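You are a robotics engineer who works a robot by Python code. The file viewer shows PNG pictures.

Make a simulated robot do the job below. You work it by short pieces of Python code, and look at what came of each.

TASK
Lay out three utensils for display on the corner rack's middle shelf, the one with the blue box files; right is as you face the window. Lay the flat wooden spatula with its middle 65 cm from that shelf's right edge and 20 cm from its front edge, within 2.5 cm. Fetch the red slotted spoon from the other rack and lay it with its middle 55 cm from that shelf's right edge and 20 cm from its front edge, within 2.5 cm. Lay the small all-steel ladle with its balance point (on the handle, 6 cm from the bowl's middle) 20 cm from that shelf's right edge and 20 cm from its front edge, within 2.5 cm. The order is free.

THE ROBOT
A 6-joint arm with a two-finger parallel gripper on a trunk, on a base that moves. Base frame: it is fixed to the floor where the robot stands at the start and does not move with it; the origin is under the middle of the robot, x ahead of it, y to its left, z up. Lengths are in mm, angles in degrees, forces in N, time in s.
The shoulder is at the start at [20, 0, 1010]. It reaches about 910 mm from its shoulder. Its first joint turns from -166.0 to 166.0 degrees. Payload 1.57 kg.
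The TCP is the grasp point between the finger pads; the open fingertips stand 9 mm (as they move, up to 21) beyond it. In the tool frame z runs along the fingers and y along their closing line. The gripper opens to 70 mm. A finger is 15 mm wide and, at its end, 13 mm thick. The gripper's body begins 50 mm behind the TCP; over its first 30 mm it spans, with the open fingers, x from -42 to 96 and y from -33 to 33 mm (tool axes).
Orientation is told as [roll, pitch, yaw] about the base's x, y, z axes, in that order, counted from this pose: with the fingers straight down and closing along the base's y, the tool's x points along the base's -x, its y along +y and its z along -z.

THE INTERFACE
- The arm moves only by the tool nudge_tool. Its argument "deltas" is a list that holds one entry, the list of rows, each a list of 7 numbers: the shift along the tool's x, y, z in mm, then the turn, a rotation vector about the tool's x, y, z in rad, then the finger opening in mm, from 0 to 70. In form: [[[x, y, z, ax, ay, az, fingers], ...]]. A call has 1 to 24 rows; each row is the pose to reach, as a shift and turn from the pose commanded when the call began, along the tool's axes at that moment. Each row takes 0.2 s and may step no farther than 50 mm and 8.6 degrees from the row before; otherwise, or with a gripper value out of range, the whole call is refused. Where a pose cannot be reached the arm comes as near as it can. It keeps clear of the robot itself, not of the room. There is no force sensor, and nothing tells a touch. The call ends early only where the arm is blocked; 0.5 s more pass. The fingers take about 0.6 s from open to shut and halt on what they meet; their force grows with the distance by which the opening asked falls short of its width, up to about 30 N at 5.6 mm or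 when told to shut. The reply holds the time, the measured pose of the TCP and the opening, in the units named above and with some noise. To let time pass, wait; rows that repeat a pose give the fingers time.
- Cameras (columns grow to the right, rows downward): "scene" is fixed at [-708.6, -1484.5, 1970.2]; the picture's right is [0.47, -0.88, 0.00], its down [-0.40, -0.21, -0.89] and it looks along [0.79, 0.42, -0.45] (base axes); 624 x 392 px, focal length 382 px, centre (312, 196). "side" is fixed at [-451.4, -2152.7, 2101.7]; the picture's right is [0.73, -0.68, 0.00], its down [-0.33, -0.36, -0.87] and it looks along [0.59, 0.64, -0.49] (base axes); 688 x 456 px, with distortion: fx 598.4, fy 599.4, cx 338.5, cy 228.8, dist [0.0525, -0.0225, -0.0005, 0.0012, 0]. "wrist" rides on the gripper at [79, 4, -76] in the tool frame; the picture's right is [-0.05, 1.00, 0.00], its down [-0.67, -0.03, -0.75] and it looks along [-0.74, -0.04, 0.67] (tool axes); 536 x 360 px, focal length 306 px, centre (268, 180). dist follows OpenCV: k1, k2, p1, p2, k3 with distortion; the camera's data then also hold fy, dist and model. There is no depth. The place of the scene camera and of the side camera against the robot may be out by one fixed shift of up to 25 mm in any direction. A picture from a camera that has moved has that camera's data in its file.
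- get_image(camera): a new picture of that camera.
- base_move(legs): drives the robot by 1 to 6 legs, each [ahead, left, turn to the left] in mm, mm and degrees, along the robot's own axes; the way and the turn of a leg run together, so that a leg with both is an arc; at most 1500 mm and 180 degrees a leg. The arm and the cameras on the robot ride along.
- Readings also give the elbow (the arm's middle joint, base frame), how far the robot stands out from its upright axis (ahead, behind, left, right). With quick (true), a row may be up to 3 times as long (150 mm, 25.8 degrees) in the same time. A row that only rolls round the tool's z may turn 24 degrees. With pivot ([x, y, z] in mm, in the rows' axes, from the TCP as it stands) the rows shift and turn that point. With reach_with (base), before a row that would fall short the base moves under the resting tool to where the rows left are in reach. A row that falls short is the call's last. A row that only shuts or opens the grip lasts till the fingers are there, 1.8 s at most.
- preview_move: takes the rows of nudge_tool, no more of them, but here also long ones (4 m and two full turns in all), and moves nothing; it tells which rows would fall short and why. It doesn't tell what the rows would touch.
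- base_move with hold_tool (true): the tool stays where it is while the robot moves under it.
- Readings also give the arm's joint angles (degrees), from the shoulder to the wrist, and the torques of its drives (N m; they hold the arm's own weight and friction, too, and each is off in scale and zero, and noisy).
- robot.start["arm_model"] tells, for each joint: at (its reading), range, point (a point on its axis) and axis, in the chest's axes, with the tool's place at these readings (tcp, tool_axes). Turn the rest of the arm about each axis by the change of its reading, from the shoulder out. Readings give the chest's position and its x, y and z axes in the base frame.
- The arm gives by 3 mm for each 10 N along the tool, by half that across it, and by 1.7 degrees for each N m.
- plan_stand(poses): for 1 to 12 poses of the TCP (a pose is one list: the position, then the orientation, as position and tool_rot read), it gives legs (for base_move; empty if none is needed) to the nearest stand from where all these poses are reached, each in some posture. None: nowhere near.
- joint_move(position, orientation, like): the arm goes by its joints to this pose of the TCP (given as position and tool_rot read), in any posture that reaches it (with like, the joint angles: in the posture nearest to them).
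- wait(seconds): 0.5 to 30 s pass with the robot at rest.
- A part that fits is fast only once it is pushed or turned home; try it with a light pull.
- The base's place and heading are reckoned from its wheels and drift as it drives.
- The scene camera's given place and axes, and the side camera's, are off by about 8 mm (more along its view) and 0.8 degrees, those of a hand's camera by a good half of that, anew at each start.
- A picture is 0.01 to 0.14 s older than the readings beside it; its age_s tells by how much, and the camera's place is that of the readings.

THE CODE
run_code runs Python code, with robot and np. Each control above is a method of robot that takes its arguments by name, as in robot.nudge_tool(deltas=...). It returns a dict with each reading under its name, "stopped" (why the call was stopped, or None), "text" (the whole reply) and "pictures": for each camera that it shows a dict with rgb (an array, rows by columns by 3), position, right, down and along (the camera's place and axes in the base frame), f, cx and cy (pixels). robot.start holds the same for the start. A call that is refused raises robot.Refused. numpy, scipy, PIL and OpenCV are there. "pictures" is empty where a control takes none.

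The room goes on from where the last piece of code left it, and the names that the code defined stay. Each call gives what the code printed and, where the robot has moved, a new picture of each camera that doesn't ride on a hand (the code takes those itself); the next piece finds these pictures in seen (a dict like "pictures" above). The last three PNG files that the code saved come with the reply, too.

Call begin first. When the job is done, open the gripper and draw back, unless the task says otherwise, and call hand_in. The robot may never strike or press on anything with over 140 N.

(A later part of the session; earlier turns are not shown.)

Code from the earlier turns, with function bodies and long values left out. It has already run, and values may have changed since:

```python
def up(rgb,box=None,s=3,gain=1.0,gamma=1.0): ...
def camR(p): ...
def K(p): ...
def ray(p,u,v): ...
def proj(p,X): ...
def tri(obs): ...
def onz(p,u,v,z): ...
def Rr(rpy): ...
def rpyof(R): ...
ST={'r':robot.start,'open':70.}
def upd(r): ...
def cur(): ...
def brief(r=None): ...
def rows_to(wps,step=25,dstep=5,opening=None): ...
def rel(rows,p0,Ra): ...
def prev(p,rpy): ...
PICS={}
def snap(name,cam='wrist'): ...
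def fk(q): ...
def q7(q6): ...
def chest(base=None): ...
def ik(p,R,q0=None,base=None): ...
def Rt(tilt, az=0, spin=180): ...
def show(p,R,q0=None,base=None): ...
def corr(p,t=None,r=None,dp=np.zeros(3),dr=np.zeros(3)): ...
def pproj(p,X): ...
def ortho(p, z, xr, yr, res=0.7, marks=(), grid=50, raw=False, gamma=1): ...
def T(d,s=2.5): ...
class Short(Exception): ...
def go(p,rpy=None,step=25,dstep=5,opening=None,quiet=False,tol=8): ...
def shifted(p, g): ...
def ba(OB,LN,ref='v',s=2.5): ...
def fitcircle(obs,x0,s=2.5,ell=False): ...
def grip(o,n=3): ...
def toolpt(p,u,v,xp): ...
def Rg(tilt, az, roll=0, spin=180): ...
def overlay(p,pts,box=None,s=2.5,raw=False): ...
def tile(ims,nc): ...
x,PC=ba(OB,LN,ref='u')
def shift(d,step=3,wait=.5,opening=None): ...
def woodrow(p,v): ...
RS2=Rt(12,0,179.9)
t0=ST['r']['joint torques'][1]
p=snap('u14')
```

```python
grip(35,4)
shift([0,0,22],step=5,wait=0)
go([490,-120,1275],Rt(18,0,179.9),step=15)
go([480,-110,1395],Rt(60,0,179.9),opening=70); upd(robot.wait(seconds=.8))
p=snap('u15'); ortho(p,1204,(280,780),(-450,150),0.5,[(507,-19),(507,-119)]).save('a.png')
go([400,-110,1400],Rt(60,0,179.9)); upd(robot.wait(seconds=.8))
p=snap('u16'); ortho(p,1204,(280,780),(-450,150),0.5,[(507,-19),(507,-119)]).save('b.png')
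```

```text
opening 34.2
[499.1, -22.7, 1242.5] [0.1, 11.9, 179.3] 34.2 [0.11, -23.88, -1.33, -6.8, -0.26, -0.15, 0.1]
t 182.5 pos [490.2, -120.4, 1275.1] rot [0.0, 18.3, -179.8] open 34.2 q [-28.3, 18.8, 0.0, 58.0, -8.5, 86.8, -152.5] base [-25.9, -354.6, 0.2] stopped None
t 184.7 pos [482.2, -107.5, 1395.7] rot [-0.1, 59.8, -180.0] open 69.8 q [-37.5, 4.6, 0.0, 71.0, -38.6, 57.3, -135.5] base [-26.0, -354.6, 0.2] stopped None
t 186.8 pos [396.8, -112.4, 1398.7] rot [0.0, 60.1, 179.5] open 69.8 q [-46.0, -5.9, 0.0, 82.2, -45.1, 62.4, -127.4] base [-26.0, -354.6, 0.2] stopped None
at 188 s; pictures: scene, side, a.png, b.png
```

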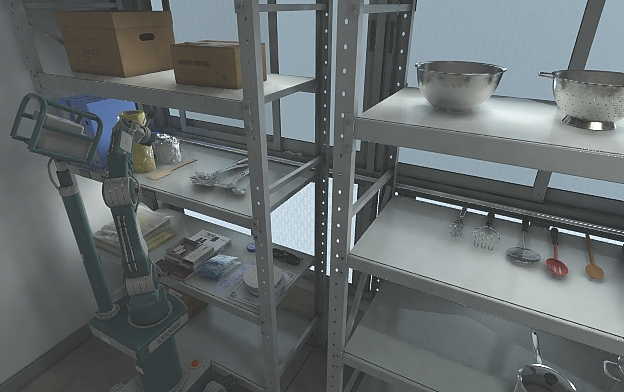

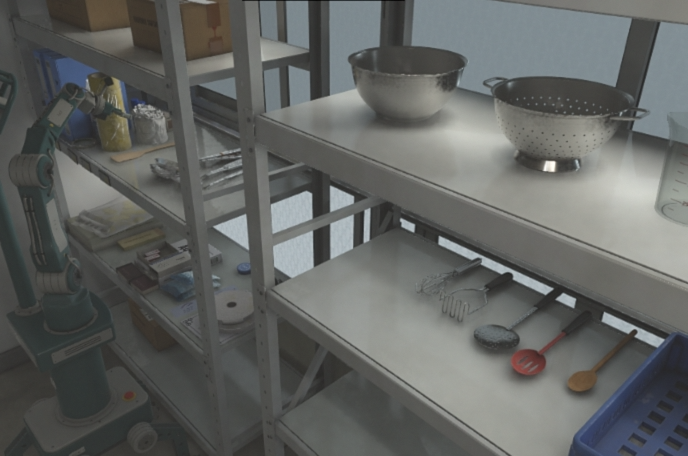

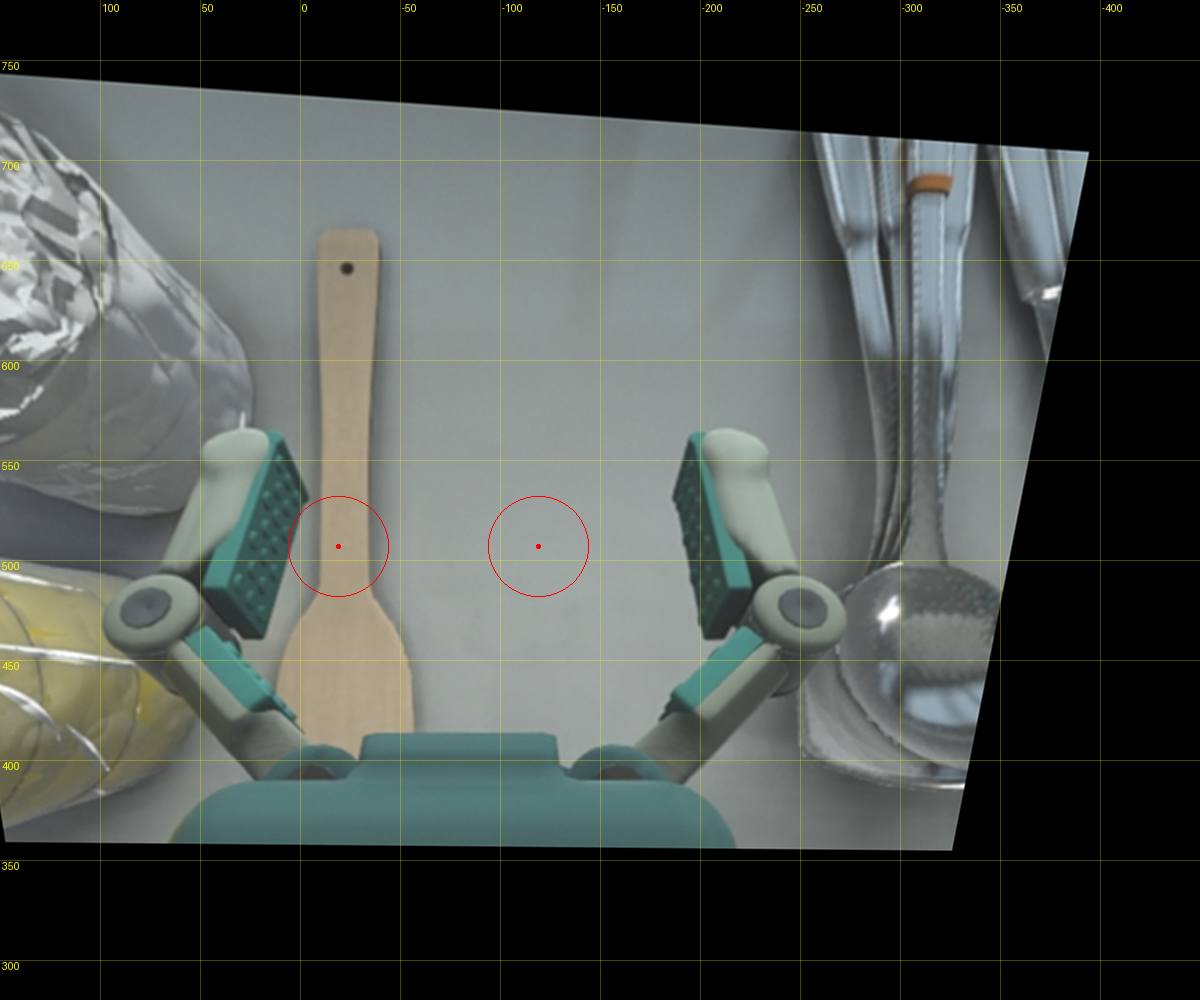

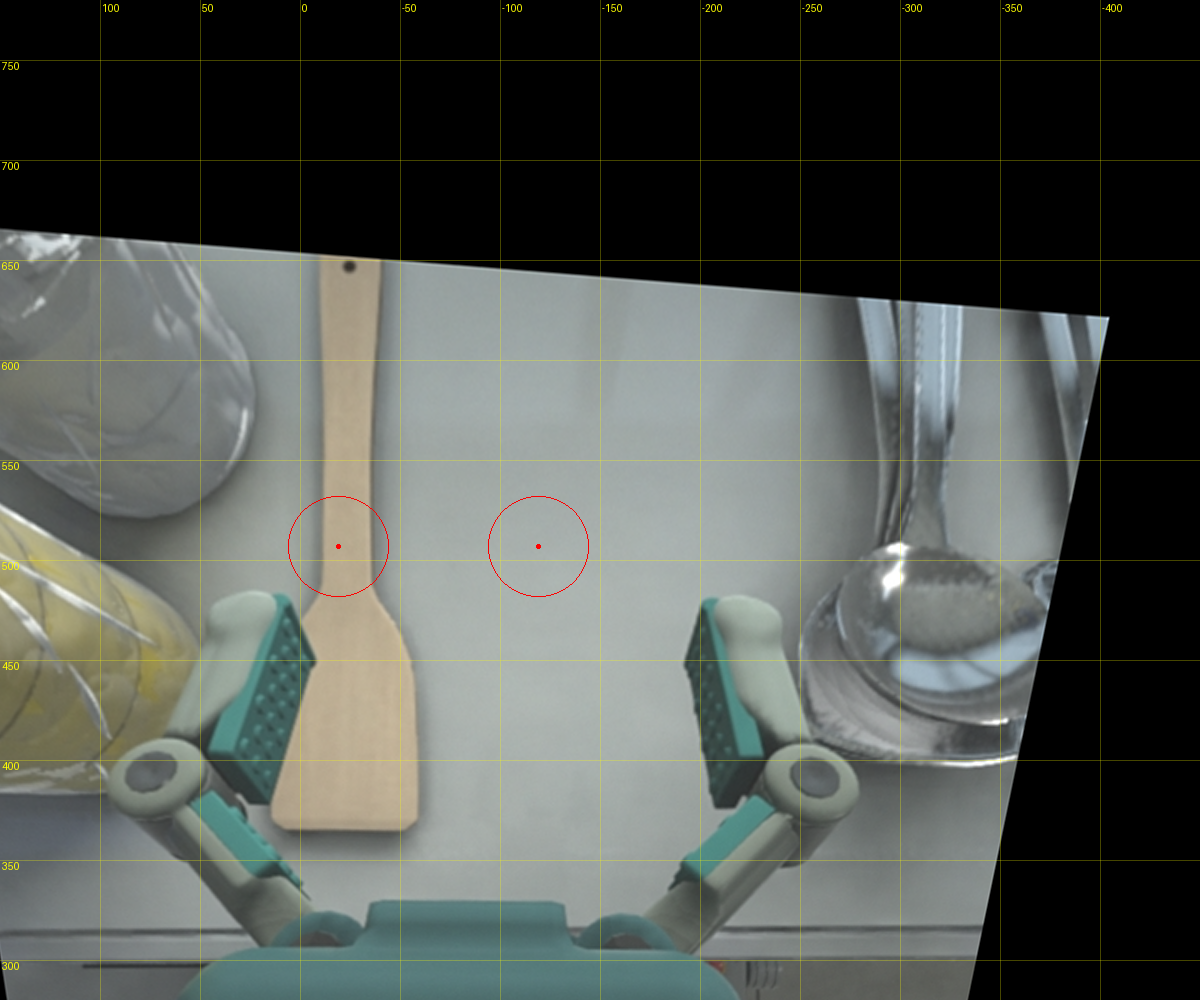

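```python
go([420,-300,1360],Rt(28,0,130),dstep=8)
go([400,-420,1350],Rt(20,0,0),dstep=8)
r=upd(robot.base_move(legs=[[-150,0,0]]));brief();upd(robot.wait(seconds=2))
go([170,-620,1330],Rt(12,-35,0))
go([-20,-770,1310],Rt(5,-70,0)); upd(robot.wait(seconds=.8))
p=snap('x1'); up(p['rgb'][::-1,::-1],s=2.5,gamma=.8).save('a.png')
go([-120,-790,1280],Rt(-5,-100,0)); upd(robot.wait(seconds=.8))
p=snap('x2'); up(p['rgb'][::-1,::-1],s=2.5,gamma=.8).save('b.png')
print(ST['r']['text'])
```

```text
t 190.1 pos [421.8, -299.8, 1358.0] rot [-22.3, 17.7, 126.7] open 69.8 q [-9.3, -3.7, 0.0, 74.2, -4.4, 81.6, -121.2] base [-25.9, -354.6, 0.2] stopped None
t 193.9 pos [395.8, -420.5, 1352.7] rot [0.3, -19.7, -0.3] open 69.8 q [11.0, -3.0, 0.0, 72.8, 3.9, 90.7, -9.9] base [-26.0, -354.6, 0.2] stopped None
t 195.4 pos [249.8, -417.5, 1351.7] rot [0.1, -19.9, 0.2] open 69.8 q [10.9, -3.0, 0.0, 72.7, 3.8, 90.7, -10.1] base [-175.7, -358.0, 0.2] stopped None
t 200.3 pos [170.7, -619.6, 1330.9] rot [0.4, -11.9, -35.1] open 69.8 q [40.2, 1.6, 0.0, 70.2, 1.4, 96.4, -4.5] base [-176.0, -357.9, 0.2] stopped None
t 202.8 pos [-21.9, -769.9, 1310.2] rot [-0.1, -5.4, -70.0] open 69.8 q [72.9, 7.1, 0.0, 66.5, 0.2, 101.0, -2.4] base [-176.0, -357.9, 0.2] stopped None
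t 206.0 pos [-118.7, -790.2, 1282.6] rot [-0.4, 5.3, -100.0] open 69.8 q [86.5, 11.7, 0.0, 65.4, 1.1, 108.0, 14.2] base [-176.0, -357.9, 0.2] stopped None
time: 206.8
position: [-118.6, -790.2, 1282.6]
tool_rot: [-0.4, 5.3, -100.0]
opening: 69.8
joint angles: [86.5, 11.7, 0.0, 65.4, 1.1, 107.9, 14.1]
joint torques: [0.04, -16.06, -1.15, -7.07, -0.07, 0.29, 0.1]
elbow: [-144.6, -465.4, 1356.9]
robot x, y, heading: [-175.9, -357.9, 0.2]
stands out: [366.0, 362.0, 330.0, 496.0]
chest position: [-171.8, -357.5, 1008.4]
chest axes: [[1.0, 0.0046, -0.0002], [-0.0046, 1.0, 0.0008], [0.0002, -0.0008, 1.0]]
at 207 s; pictures: scene, side, a.png, b.png
```

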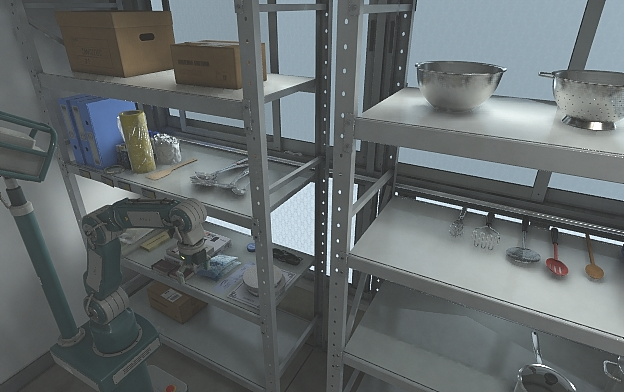

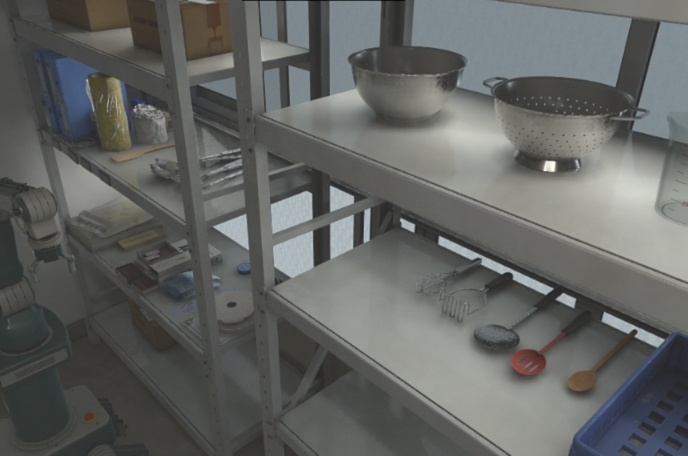

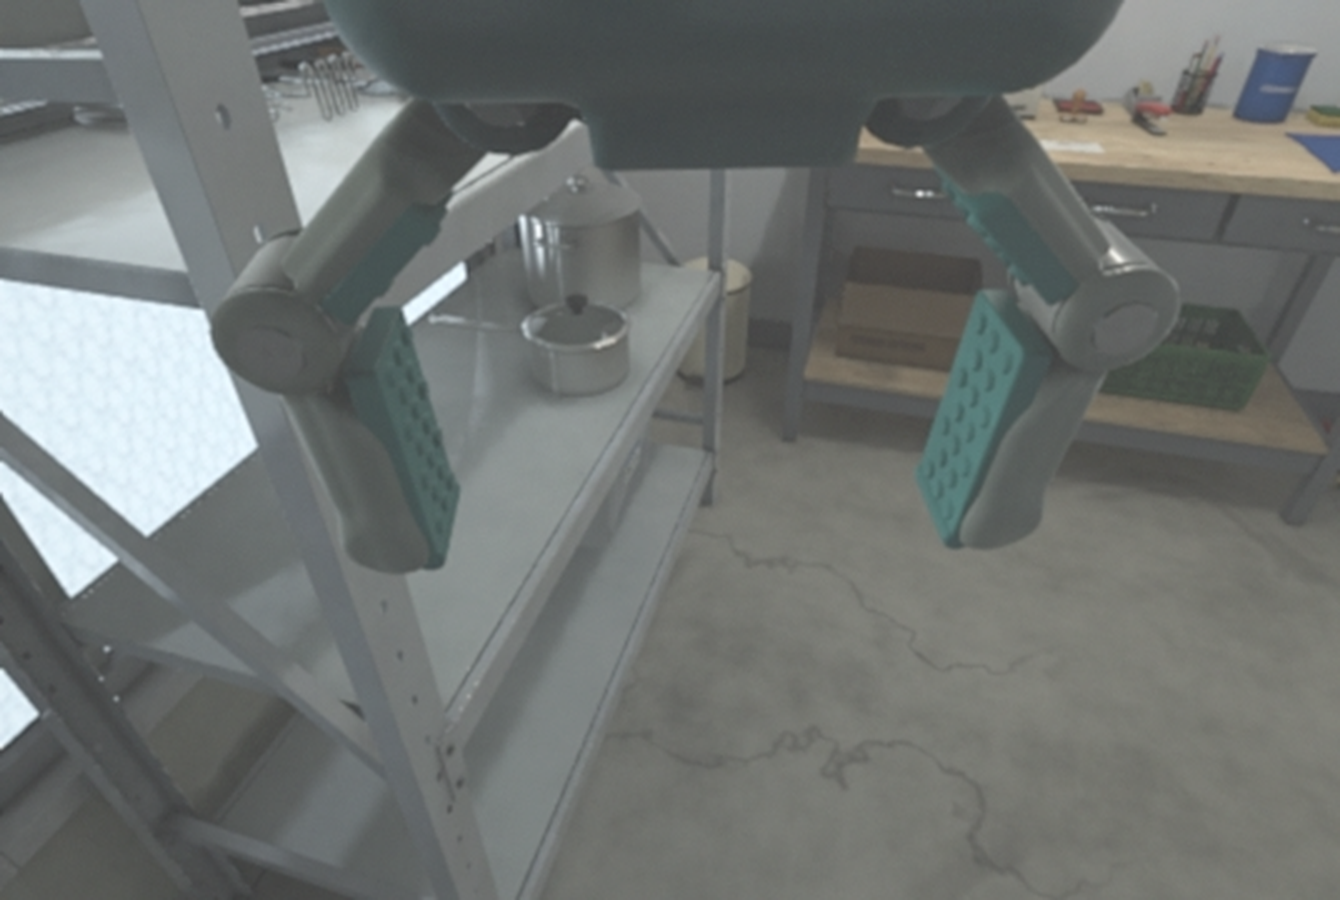

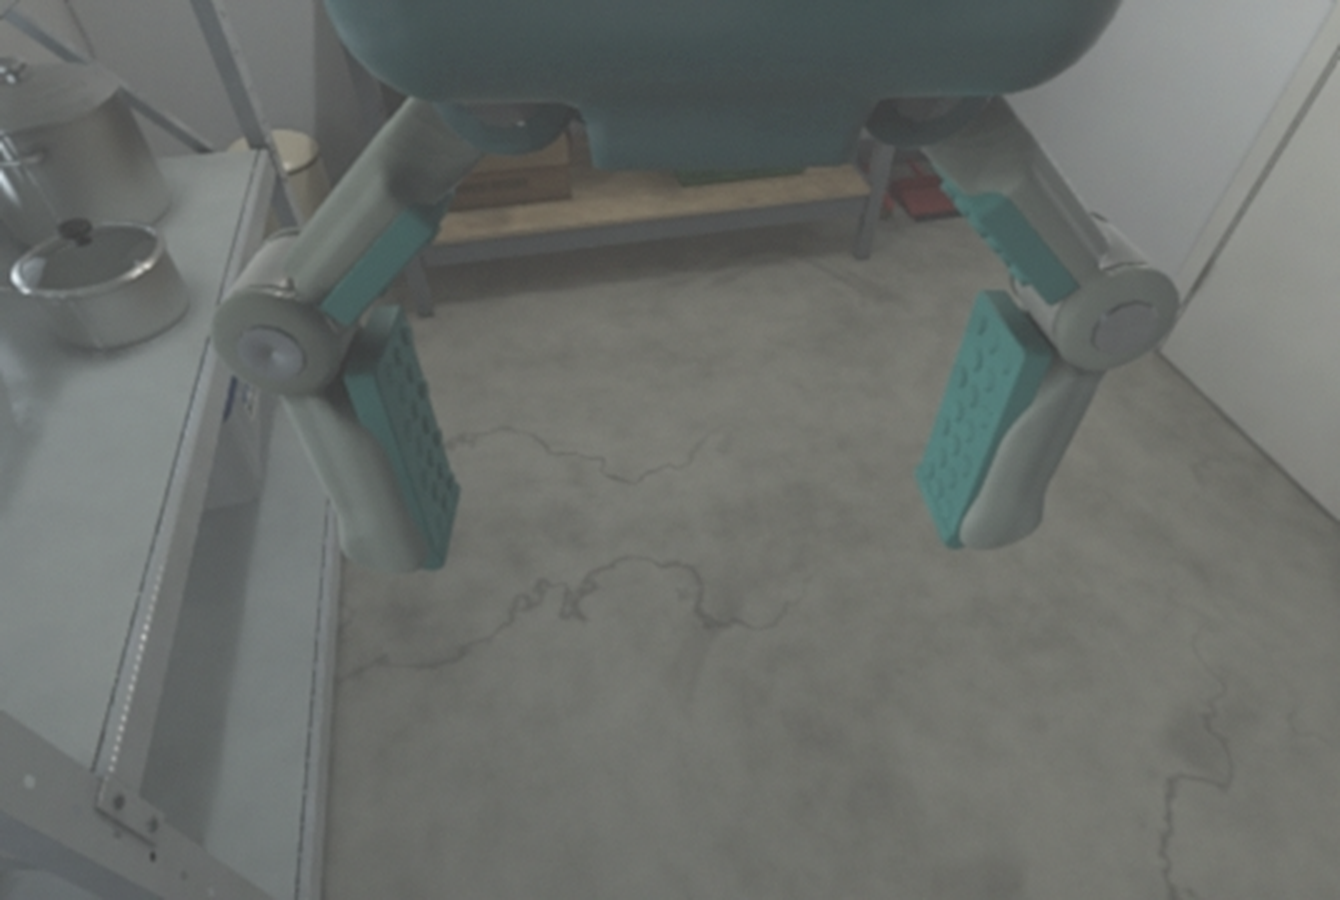

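```python
def fl(u,v): return (1340-u)/2.5,(900-v)/2.5
X1,X2=corr(PICS['x1']),corr(PICS['x2'])
ft=onz(X1,*fl(707,503),0);print('far foot',ft)
def onx(p,u,v,x):
    o,r=ray(p,u,v); return o+r*(x-o[0])/r[0]
def ony(p,u,v,y):
    o,r=ray(p,u,v); return o+r*(y-o[1])/r[1]
print('bottom shelf corner',ony(X1,*fl(712,455),ft[1]+40),'2nd',tri([(X1,*fl(720,275)),(X2,*fl(265,152))]))
print('bolt',tri([(X1,*fl(450,750)),(X2,*fl(119,800))]))
print('bench leg',onz(X1,*fl(790,440),0),onz(X2,*fl(425,315),0),'wall',onz(X2,*fl(1160,350),0),onz(X2,*fl(1340,520),0))
go([30,-760,1310],Rt(10,-60,0))
r=upd(robot.base_move(legs=[[0,-1150,0]]));brief();upd(robot.wait(seconds=3))
```

```text
far foot [  328.5 -2265.9     0. ]
bottom shelf corner [  309.9 -2225.9   198.8] 2nd (array([  271.6, -2075.9,   761.8]), [3.3, 3.3])
bolt (array([  299.2, -1048.7,   679.4]), [2.7, 2.7])
bench leg [  157.5 -2627.6     0. ] [  170.9 -2640.7     0. ] wall [-1828.1 -2029.4     0. ] [-1833.3 -1412.3     0. ]
t 209.6 pos [29.0, -760.3, 1307.0] rot [0.3, -10.3, -60.4] open 69.8 q [66.8, 5.4, 0.0, 69.6, 1.4, 94.9, -6.0] base [-175.9, -358.0, 0.2] stopped None
t 215.5 pos [35.6, -1871.4, 1307.6] rot [0.3, -10.2, -59.5] open 69.8 q [66.8, 5.4, 0.0, 69.5, 1.4, 95.0, -5.9] base [-170.2, -1474.8, 1.3] stopped None
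at 218 s; pictures: scene, side
```

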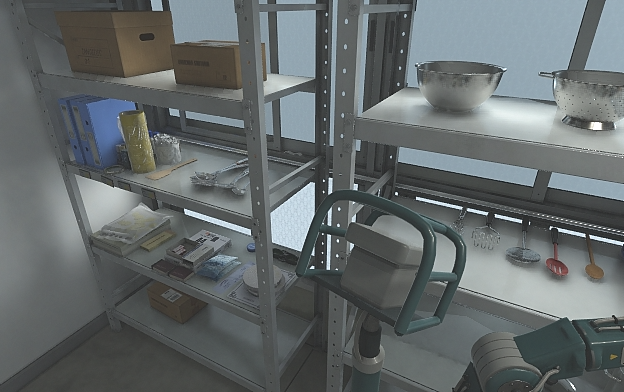

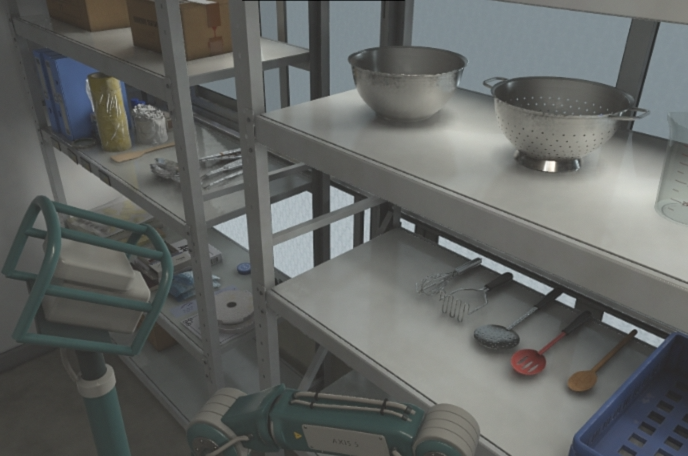

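```python
go([210,-1690,1320],Rt(5,0,0)); upd(robot.wait(seconds=.8))
p=snap('y1'); up(p['rgb'][::-1,::-1],s=2.5,gamma=.9).save('a.png')
go([200,-1650,1320],Rt(15,0,-90),dstep=8)
go([200,-1650,1330],Rt(30,0,-179.9),dstep=8)
go([200,-1620,1340],Rt(42,-5,-179.9)); upd(robot.wait(seconds=.8))
p=snap('y2'); up(p['rgb'],s=2.5,gamma=.7).save('b.png')
go([400,-1660,1350],Rt(62,-5,-179.9)); upd(robot.wait(seconds=.8))
p=snap('y3'); up(p['rgb'],s=2.5).save('c.png')
```

```text
t 221.3 pos [213.6, -1687.6, 1321.7] rot [-0.1, -4.8, -0.2] open 69.8 q [33.1, 6.5, 0.0, 65.3, 2.7, 103.9, -31.0] base [-170.2, -1475.1, 1.3] stopped None
t 225.0 pos [197.2, -1649.9, 1319.5] rot [15.3, 0.4, -89.9] open 69.8 q [32.3, -4.3, 0.0, 79.2, 8.3, 92.1, 60.0] base [-170.3, -1475.1, 1.3] stopped None
t 227.7 pos [200.8, -1651.4, 1329.4] rot [0.1, 29.8, -179.9] open 69.8 q [36.2, -10.2, 0.0, 86.2, 17.0, 79.3, 145.2] base [-170.3, -1475.1, 1.3] stopped None
t 229.4 pos [199.4, -1621.8, 1339.8] rot [0.2, 42.1, 175.1] open 69.8 q [33.1, -18.6, 0.0, 95.6, 19.6, 65.4, 150.8] base [-170.3, -1475.1, 1.3] stopped None
t 233.2 pos [398.8, -1660.5, 1350.0] rot [0.0, 61.8, 175.1] open 69.8 q [25.7, 4.3, 0.0, 79.9, 28.5, 39.0, 147.5] base [-170.2, -1475.1, 1.3] stopped None
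at 234 s; pictures: scene, side, a.png, b.png, c.png
```

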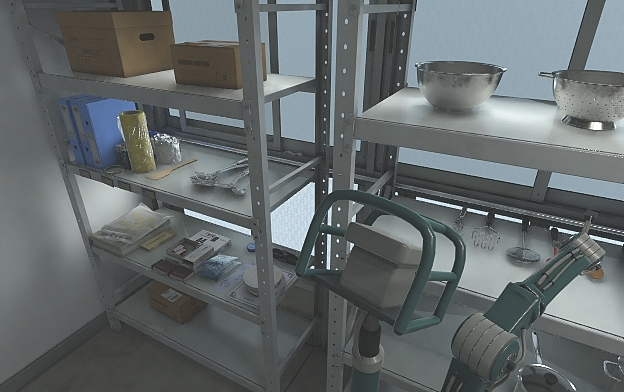

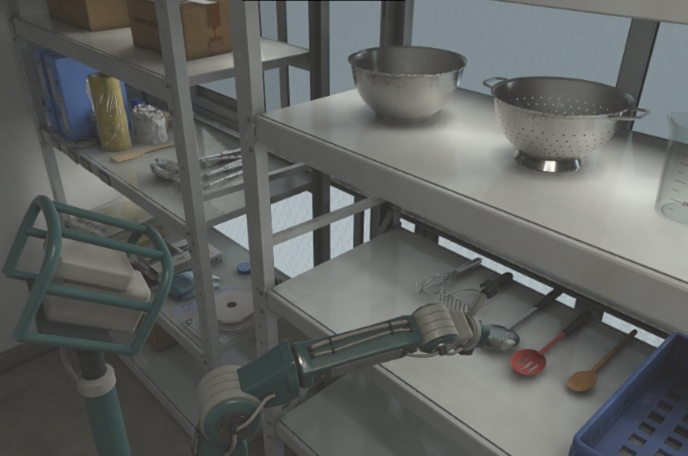

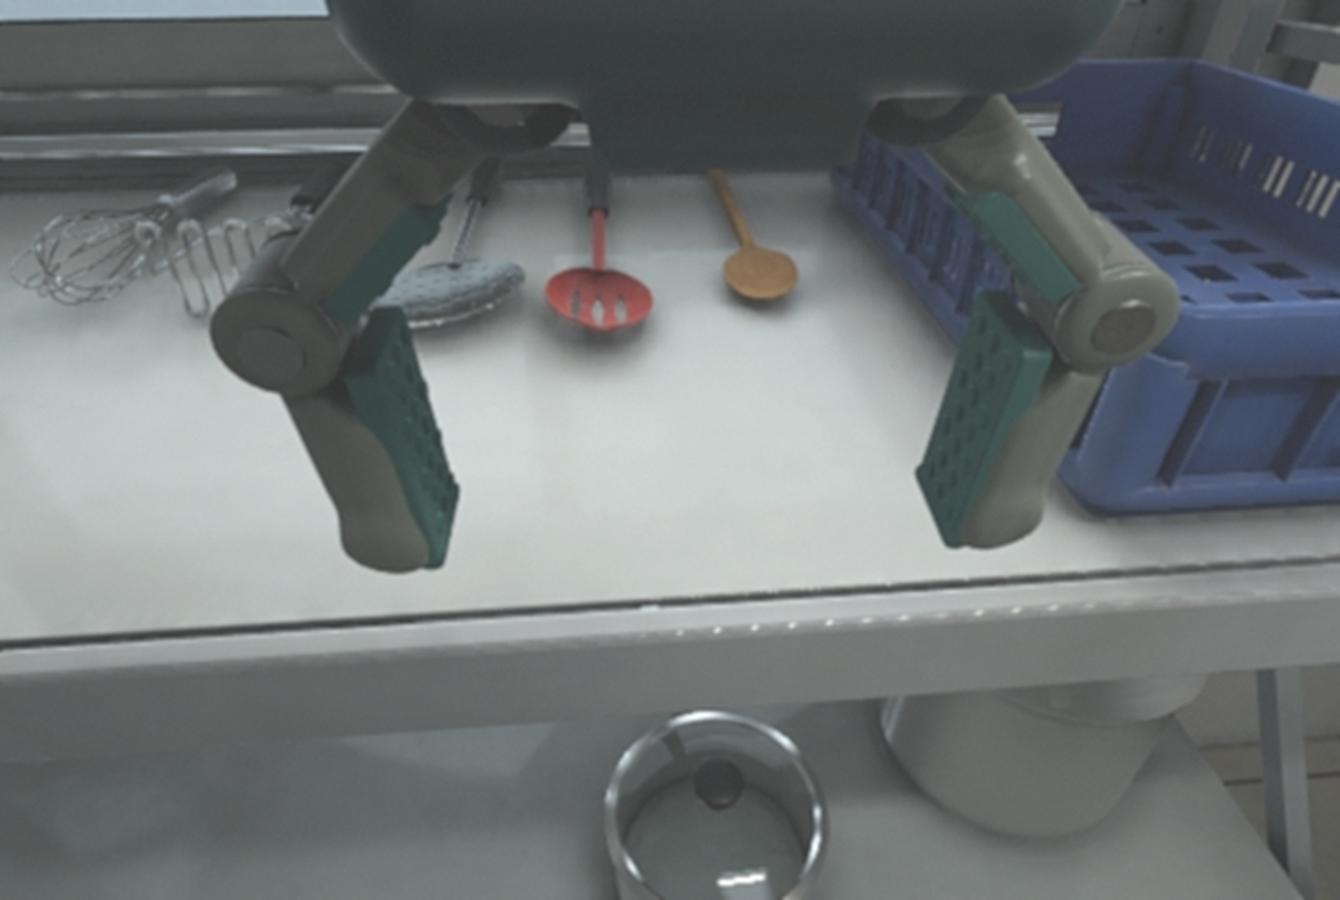

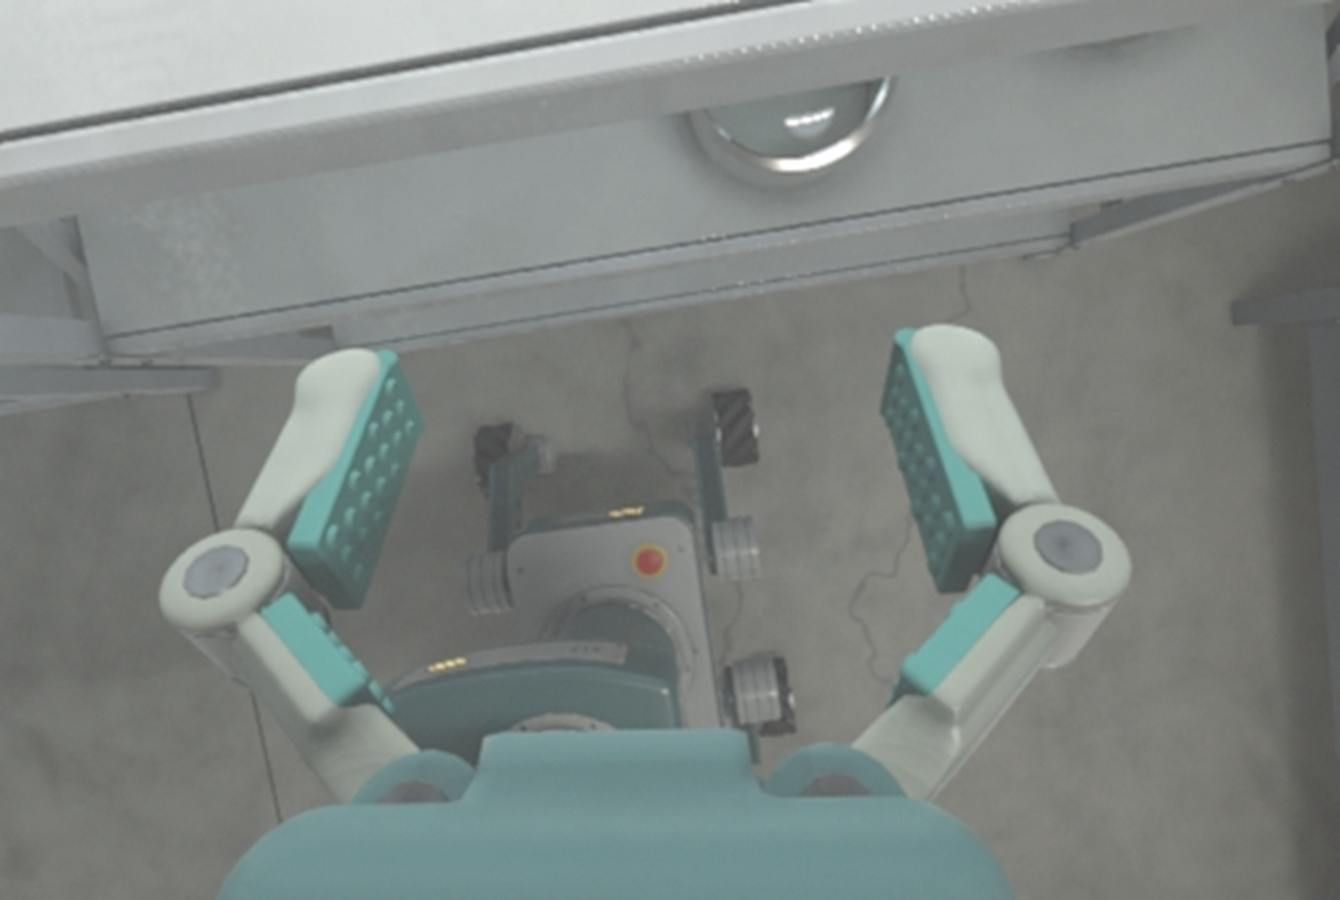

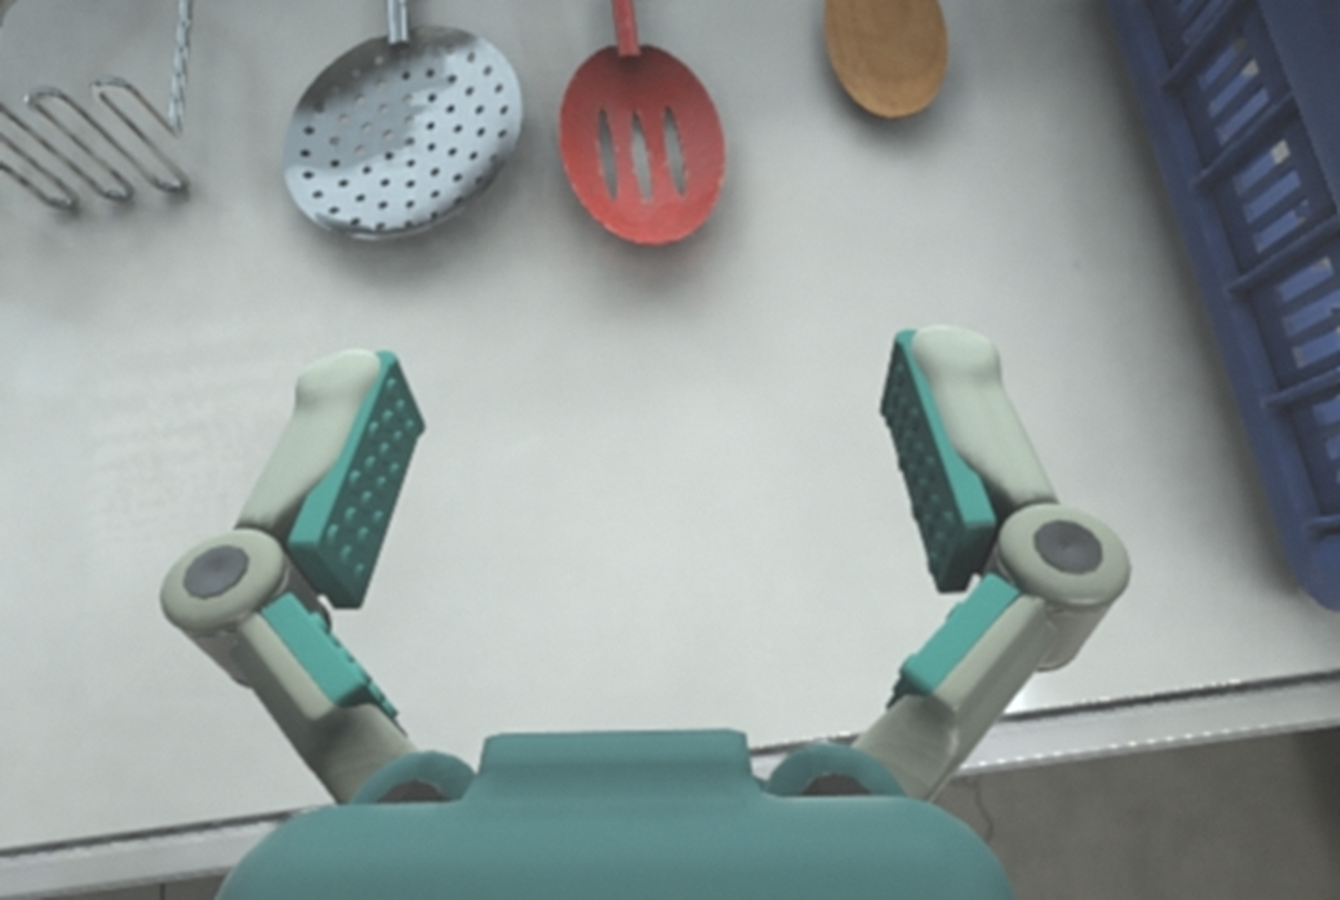

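```python
Y1,Y2,Y3=[corr(PICS[n]) for n in('y1','y2','y3')]
def h(u,v): return u/2.5,v/2.5
print('spoon tip',tri([(Y1,*fl(601,330)),(Y3,*h(654,243))]),'neck',tri([(Y1,*fl(599,268)),(Y3,*h(629,54))]))
print('wood tip',tri([(Y1,*fl(762,300)),(Y3,*h(893,118))]))
for z in(1165,1175):
    print(z,[onz(Y1,*fl(*a),z) for a in((0,645),(1340,562))],[onz(Y2,*h(*a),z) for a in((0,137),(800,0))],[onz(Y3,*h(*a),z) for a in((0,854),(1340,675))])
for z in(150,200): print('bottom front',z,[onz(Y2,*h(*a),z) for a in((400,350),(740,296),(1060,249))])
print('wheel fronts',onz(Y2,*h(732,390),80),onz(Y2,*h(495,425),80),'rear',onz(Y2,*h(740,464),80))
print(ST['r']['chest position'],ST['r']['chest axes'])
```

```text
spoon tip (array([  520.1, -1663.6,  1182.9]), [1.2, 1.2]) neck (array([  609.3, -1661.7,  1181.4]), [0.6, 0.6])
wood tip (array([  566.6, -1764.9,  1175.9]), [0.7, 0.7])
1165 [array([  326.5, -1447.4,  1165. ]), array([  335.7, -1964.5,  1165. ])] [array([  323. , -1387.9,  1165. ]), array([  328.6, -1681.1,  1165. ])] [array([  322. , -1404.1,  1165. ]), array([  332.9, -1881.9,  1165. ])]
1175 [array([  317.8, -1457.9,  1175. ]), array([  326.6, -1951.9,  1175. ])] [array([  318.9, -1396.6,  1175. ]), array([  324.3, -1679.3,  1175. ])] [array([  323.6, -1413.2,  1175. ]), array([  334.2, -1874.4,  1175. ])]
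bottom front 150 [array([  304. , -1129.5,   150. ]), array([  319.2, -1713.6,   150. ]), array([  326.8, -2238.2,   150. ])]
bottom front 200 [array([  300.2, -1148.8,   200. ]), array([  314.9, -1710.4,   200. ]), array([  322.1, -2214.8,   200. ])]
wheel fronts [  163.6 -1684.9    80. ] [  154.3 -1253.2    80. ] rear [   30.1 -1683.5    80. ]
[-168.7, -1472.4, 1008.7] [[0.9998, 0.0194, -0.0009], [-0.0194, 0.9998, -0.0001], [0.0009, 0.0002, 1.0]]
at 234 s; pictures: none, as the robot has not moved
```

```python
go([330,-1600,1350],Rt(58,-3,-179.9))
r=upd(robot.base_move(legs=[[0,-60,0],[122,0,0]]));brief();upd(robot.wait(seconds=4)); print(ST['r']['chest position'],ST['r']['chest axes'])
go([580,-1680,1350],Rt(66,0,-179.9)); upd(robot.wait(seconds=.8))
p=snap('z1'); up(p['rgb'],s=2.5).save('a.png')
show([680,-1690,1310],Rt(66,0,-179.9))
go([670,-1690,1310],Rt(66,0,-179.9)); upd(robot.wait(seconds=.8))
p=snap('z2'); up(p['rgb'],s=2.5).save('b.png')
go([275,-1690,1340],Rt(50,-8,-179.9)); upd(robot.wait(seconds=.8))
p=snap('z3'); up(p['rgb'],s=2.5,gamma=.7).save('c.png')
```

```text
t 236.0 pos [332.7, -1598.7, 1351.7] rot [0.5, 58.3, 177.6] open 69.8 q [21.5, -7.8, 0.0, 91.1, 22.3, 41.7, 153.4] base [-170.3, -1475.1, 1.3] stopped None
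t 238.4 pos [452.3, -1664.3, 1350.7] rot [0.1, 58.1, 177.2] open 69.8 q [21.2, -7.9, 0.0, 91.1, 21.9, 41.9, 153.7] base [-44.9, -1530.4, 1.1] stopped None
[-46.6, -1529.5, 1009.6] [[0.9998, 0.0192, -0.0007], [-0.0192, 0.9998, -0.0004], [0.0007, 0.0004, 1.0]]
t 244.8 pos [583.1, -1679.2, 1348.7] rot [-0.2, 65.7, 179.9] open 69.8 q [20.2, 11.3, 0.0, 73.5, 31.9, 34.9, 144.9] base [-44.9, -1529.9, 1.1] stopped None
p [  680. -1690.  1310.] err 0.0 q [ 18.   28.    0.   55.9  28.2  34.2 149. ] elbow [  168.6 -1587.8  1312.4] wrist [  505.4 -1689.9  1387.7] cam [  642.7 -1693.9  1413.1]
t 246.9 pos [669.5, -1690.5, 1309.8] rot [0.2, 66.3, -179.6] open 69.8 q [18.4, 25.7, 0.0, 59.2, 29.9, 33.4, 147.1] base [-44.8, -1529.9, 1.1] stopped None
PREVIEW would fall short: row 1 (row 1: the arm would meet the robot's body; short by 52.0 mm and 2.0 degrees; no clear posture reaches the last pose from here; it does with the base 0.0 mm ahead and 100.0 to the left; it does with the tool turned by [-10.0, 1.0, -12.0] degrees about the base axes; with reach_with the robot looks for a place from which the rows are in reach)
Traceback (most recent call last):
  File "code38", line 9, in <module>
    go([275,-1690,1340],Rt(50,-8,-179.9)); upd(robot.wait(seconds=.8))
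    ~~^^^^^^^^^^^^^^^^^^^^^^^^^^^^^^^^^^^
  File "code12", line 7, in go
    if 'short' in pv['text'] and 'no row' not in pv['text'].lower() and ST.get('chk',True): print('PREVIEW',pv['text']); raise Short('preview')
                                                                                                                         ^^^^^^^^^^^^^^^^^^^^^^
Short: preview
at 248 s; pictures: scene, side, a.png, b.png
```

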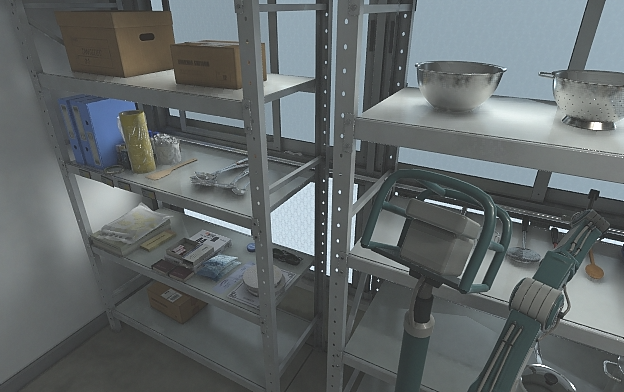

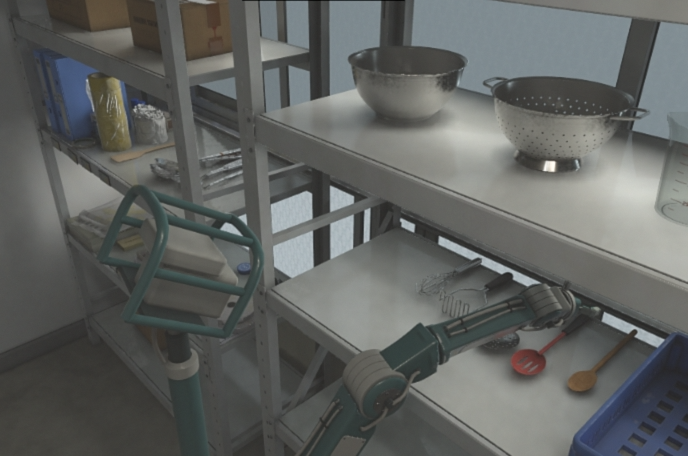

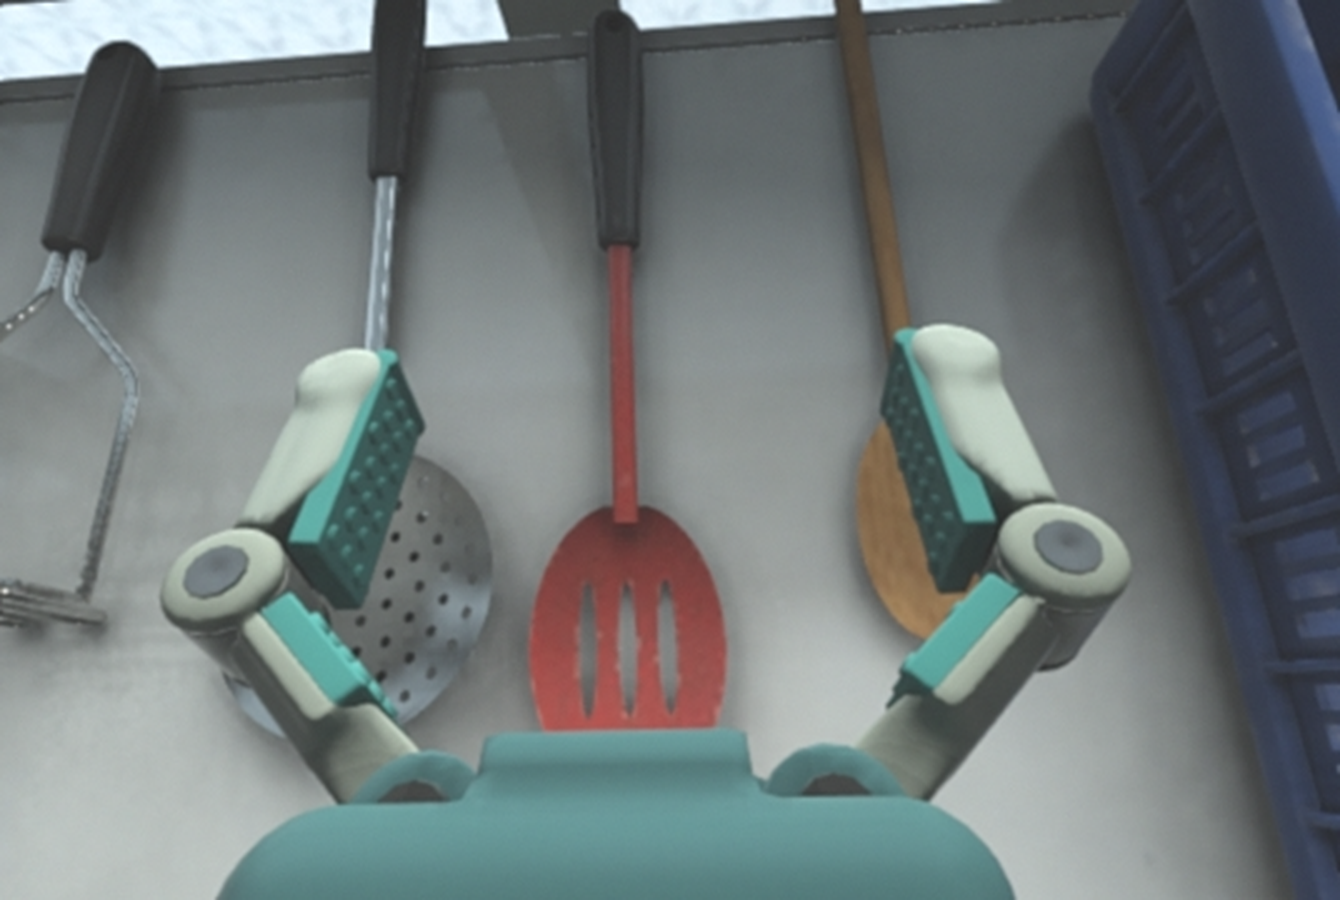

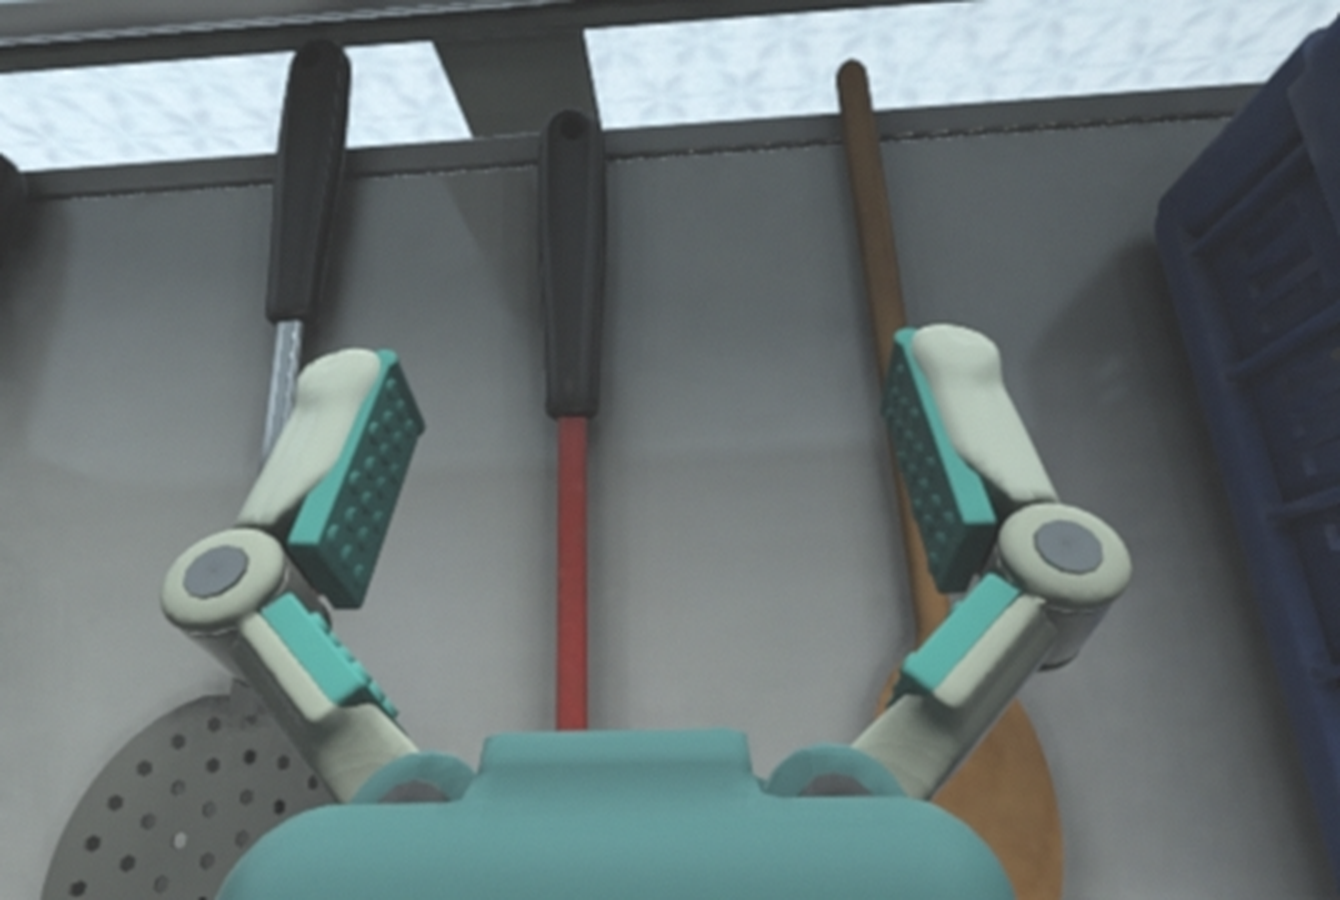

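```python
go([640,-1600,1300],Rg(58,0,15,-179.9)); upd(robot.wait(seconds=.8))
p=snap('z4'); up(p['rgb'],s=2.5).save('a.png')
go([570,-1740,1320],Rg(58,0,-12,-179.9)); upd(robot.wait(seconds=.8))
p=snap('z5'); up(p['rgb'],s=2.5).save('b.png')
```

```text
t 249.5 pos [640.4, -1600.0, 1298.2] rot [27.2, 54.9, -157.3] open 69.8 q [6.1, 18.6, 0.0, 68.3, -6.7, 34.1, 170.0] base [-44.9, -1530.0, 1.1] stopped None
t 252.7 pos [568.3, -1739.0, 1321.9] rot [-21.5, 56.0, 161.7] open 69.8 q [29.0, 16.3, 0.0, 67.6, 39.8, 50.2, 145.8] base [-44.9, -1529.9, 1.1] stopped None
at 254 s; pictures: scene, side, a.png, b.png
```

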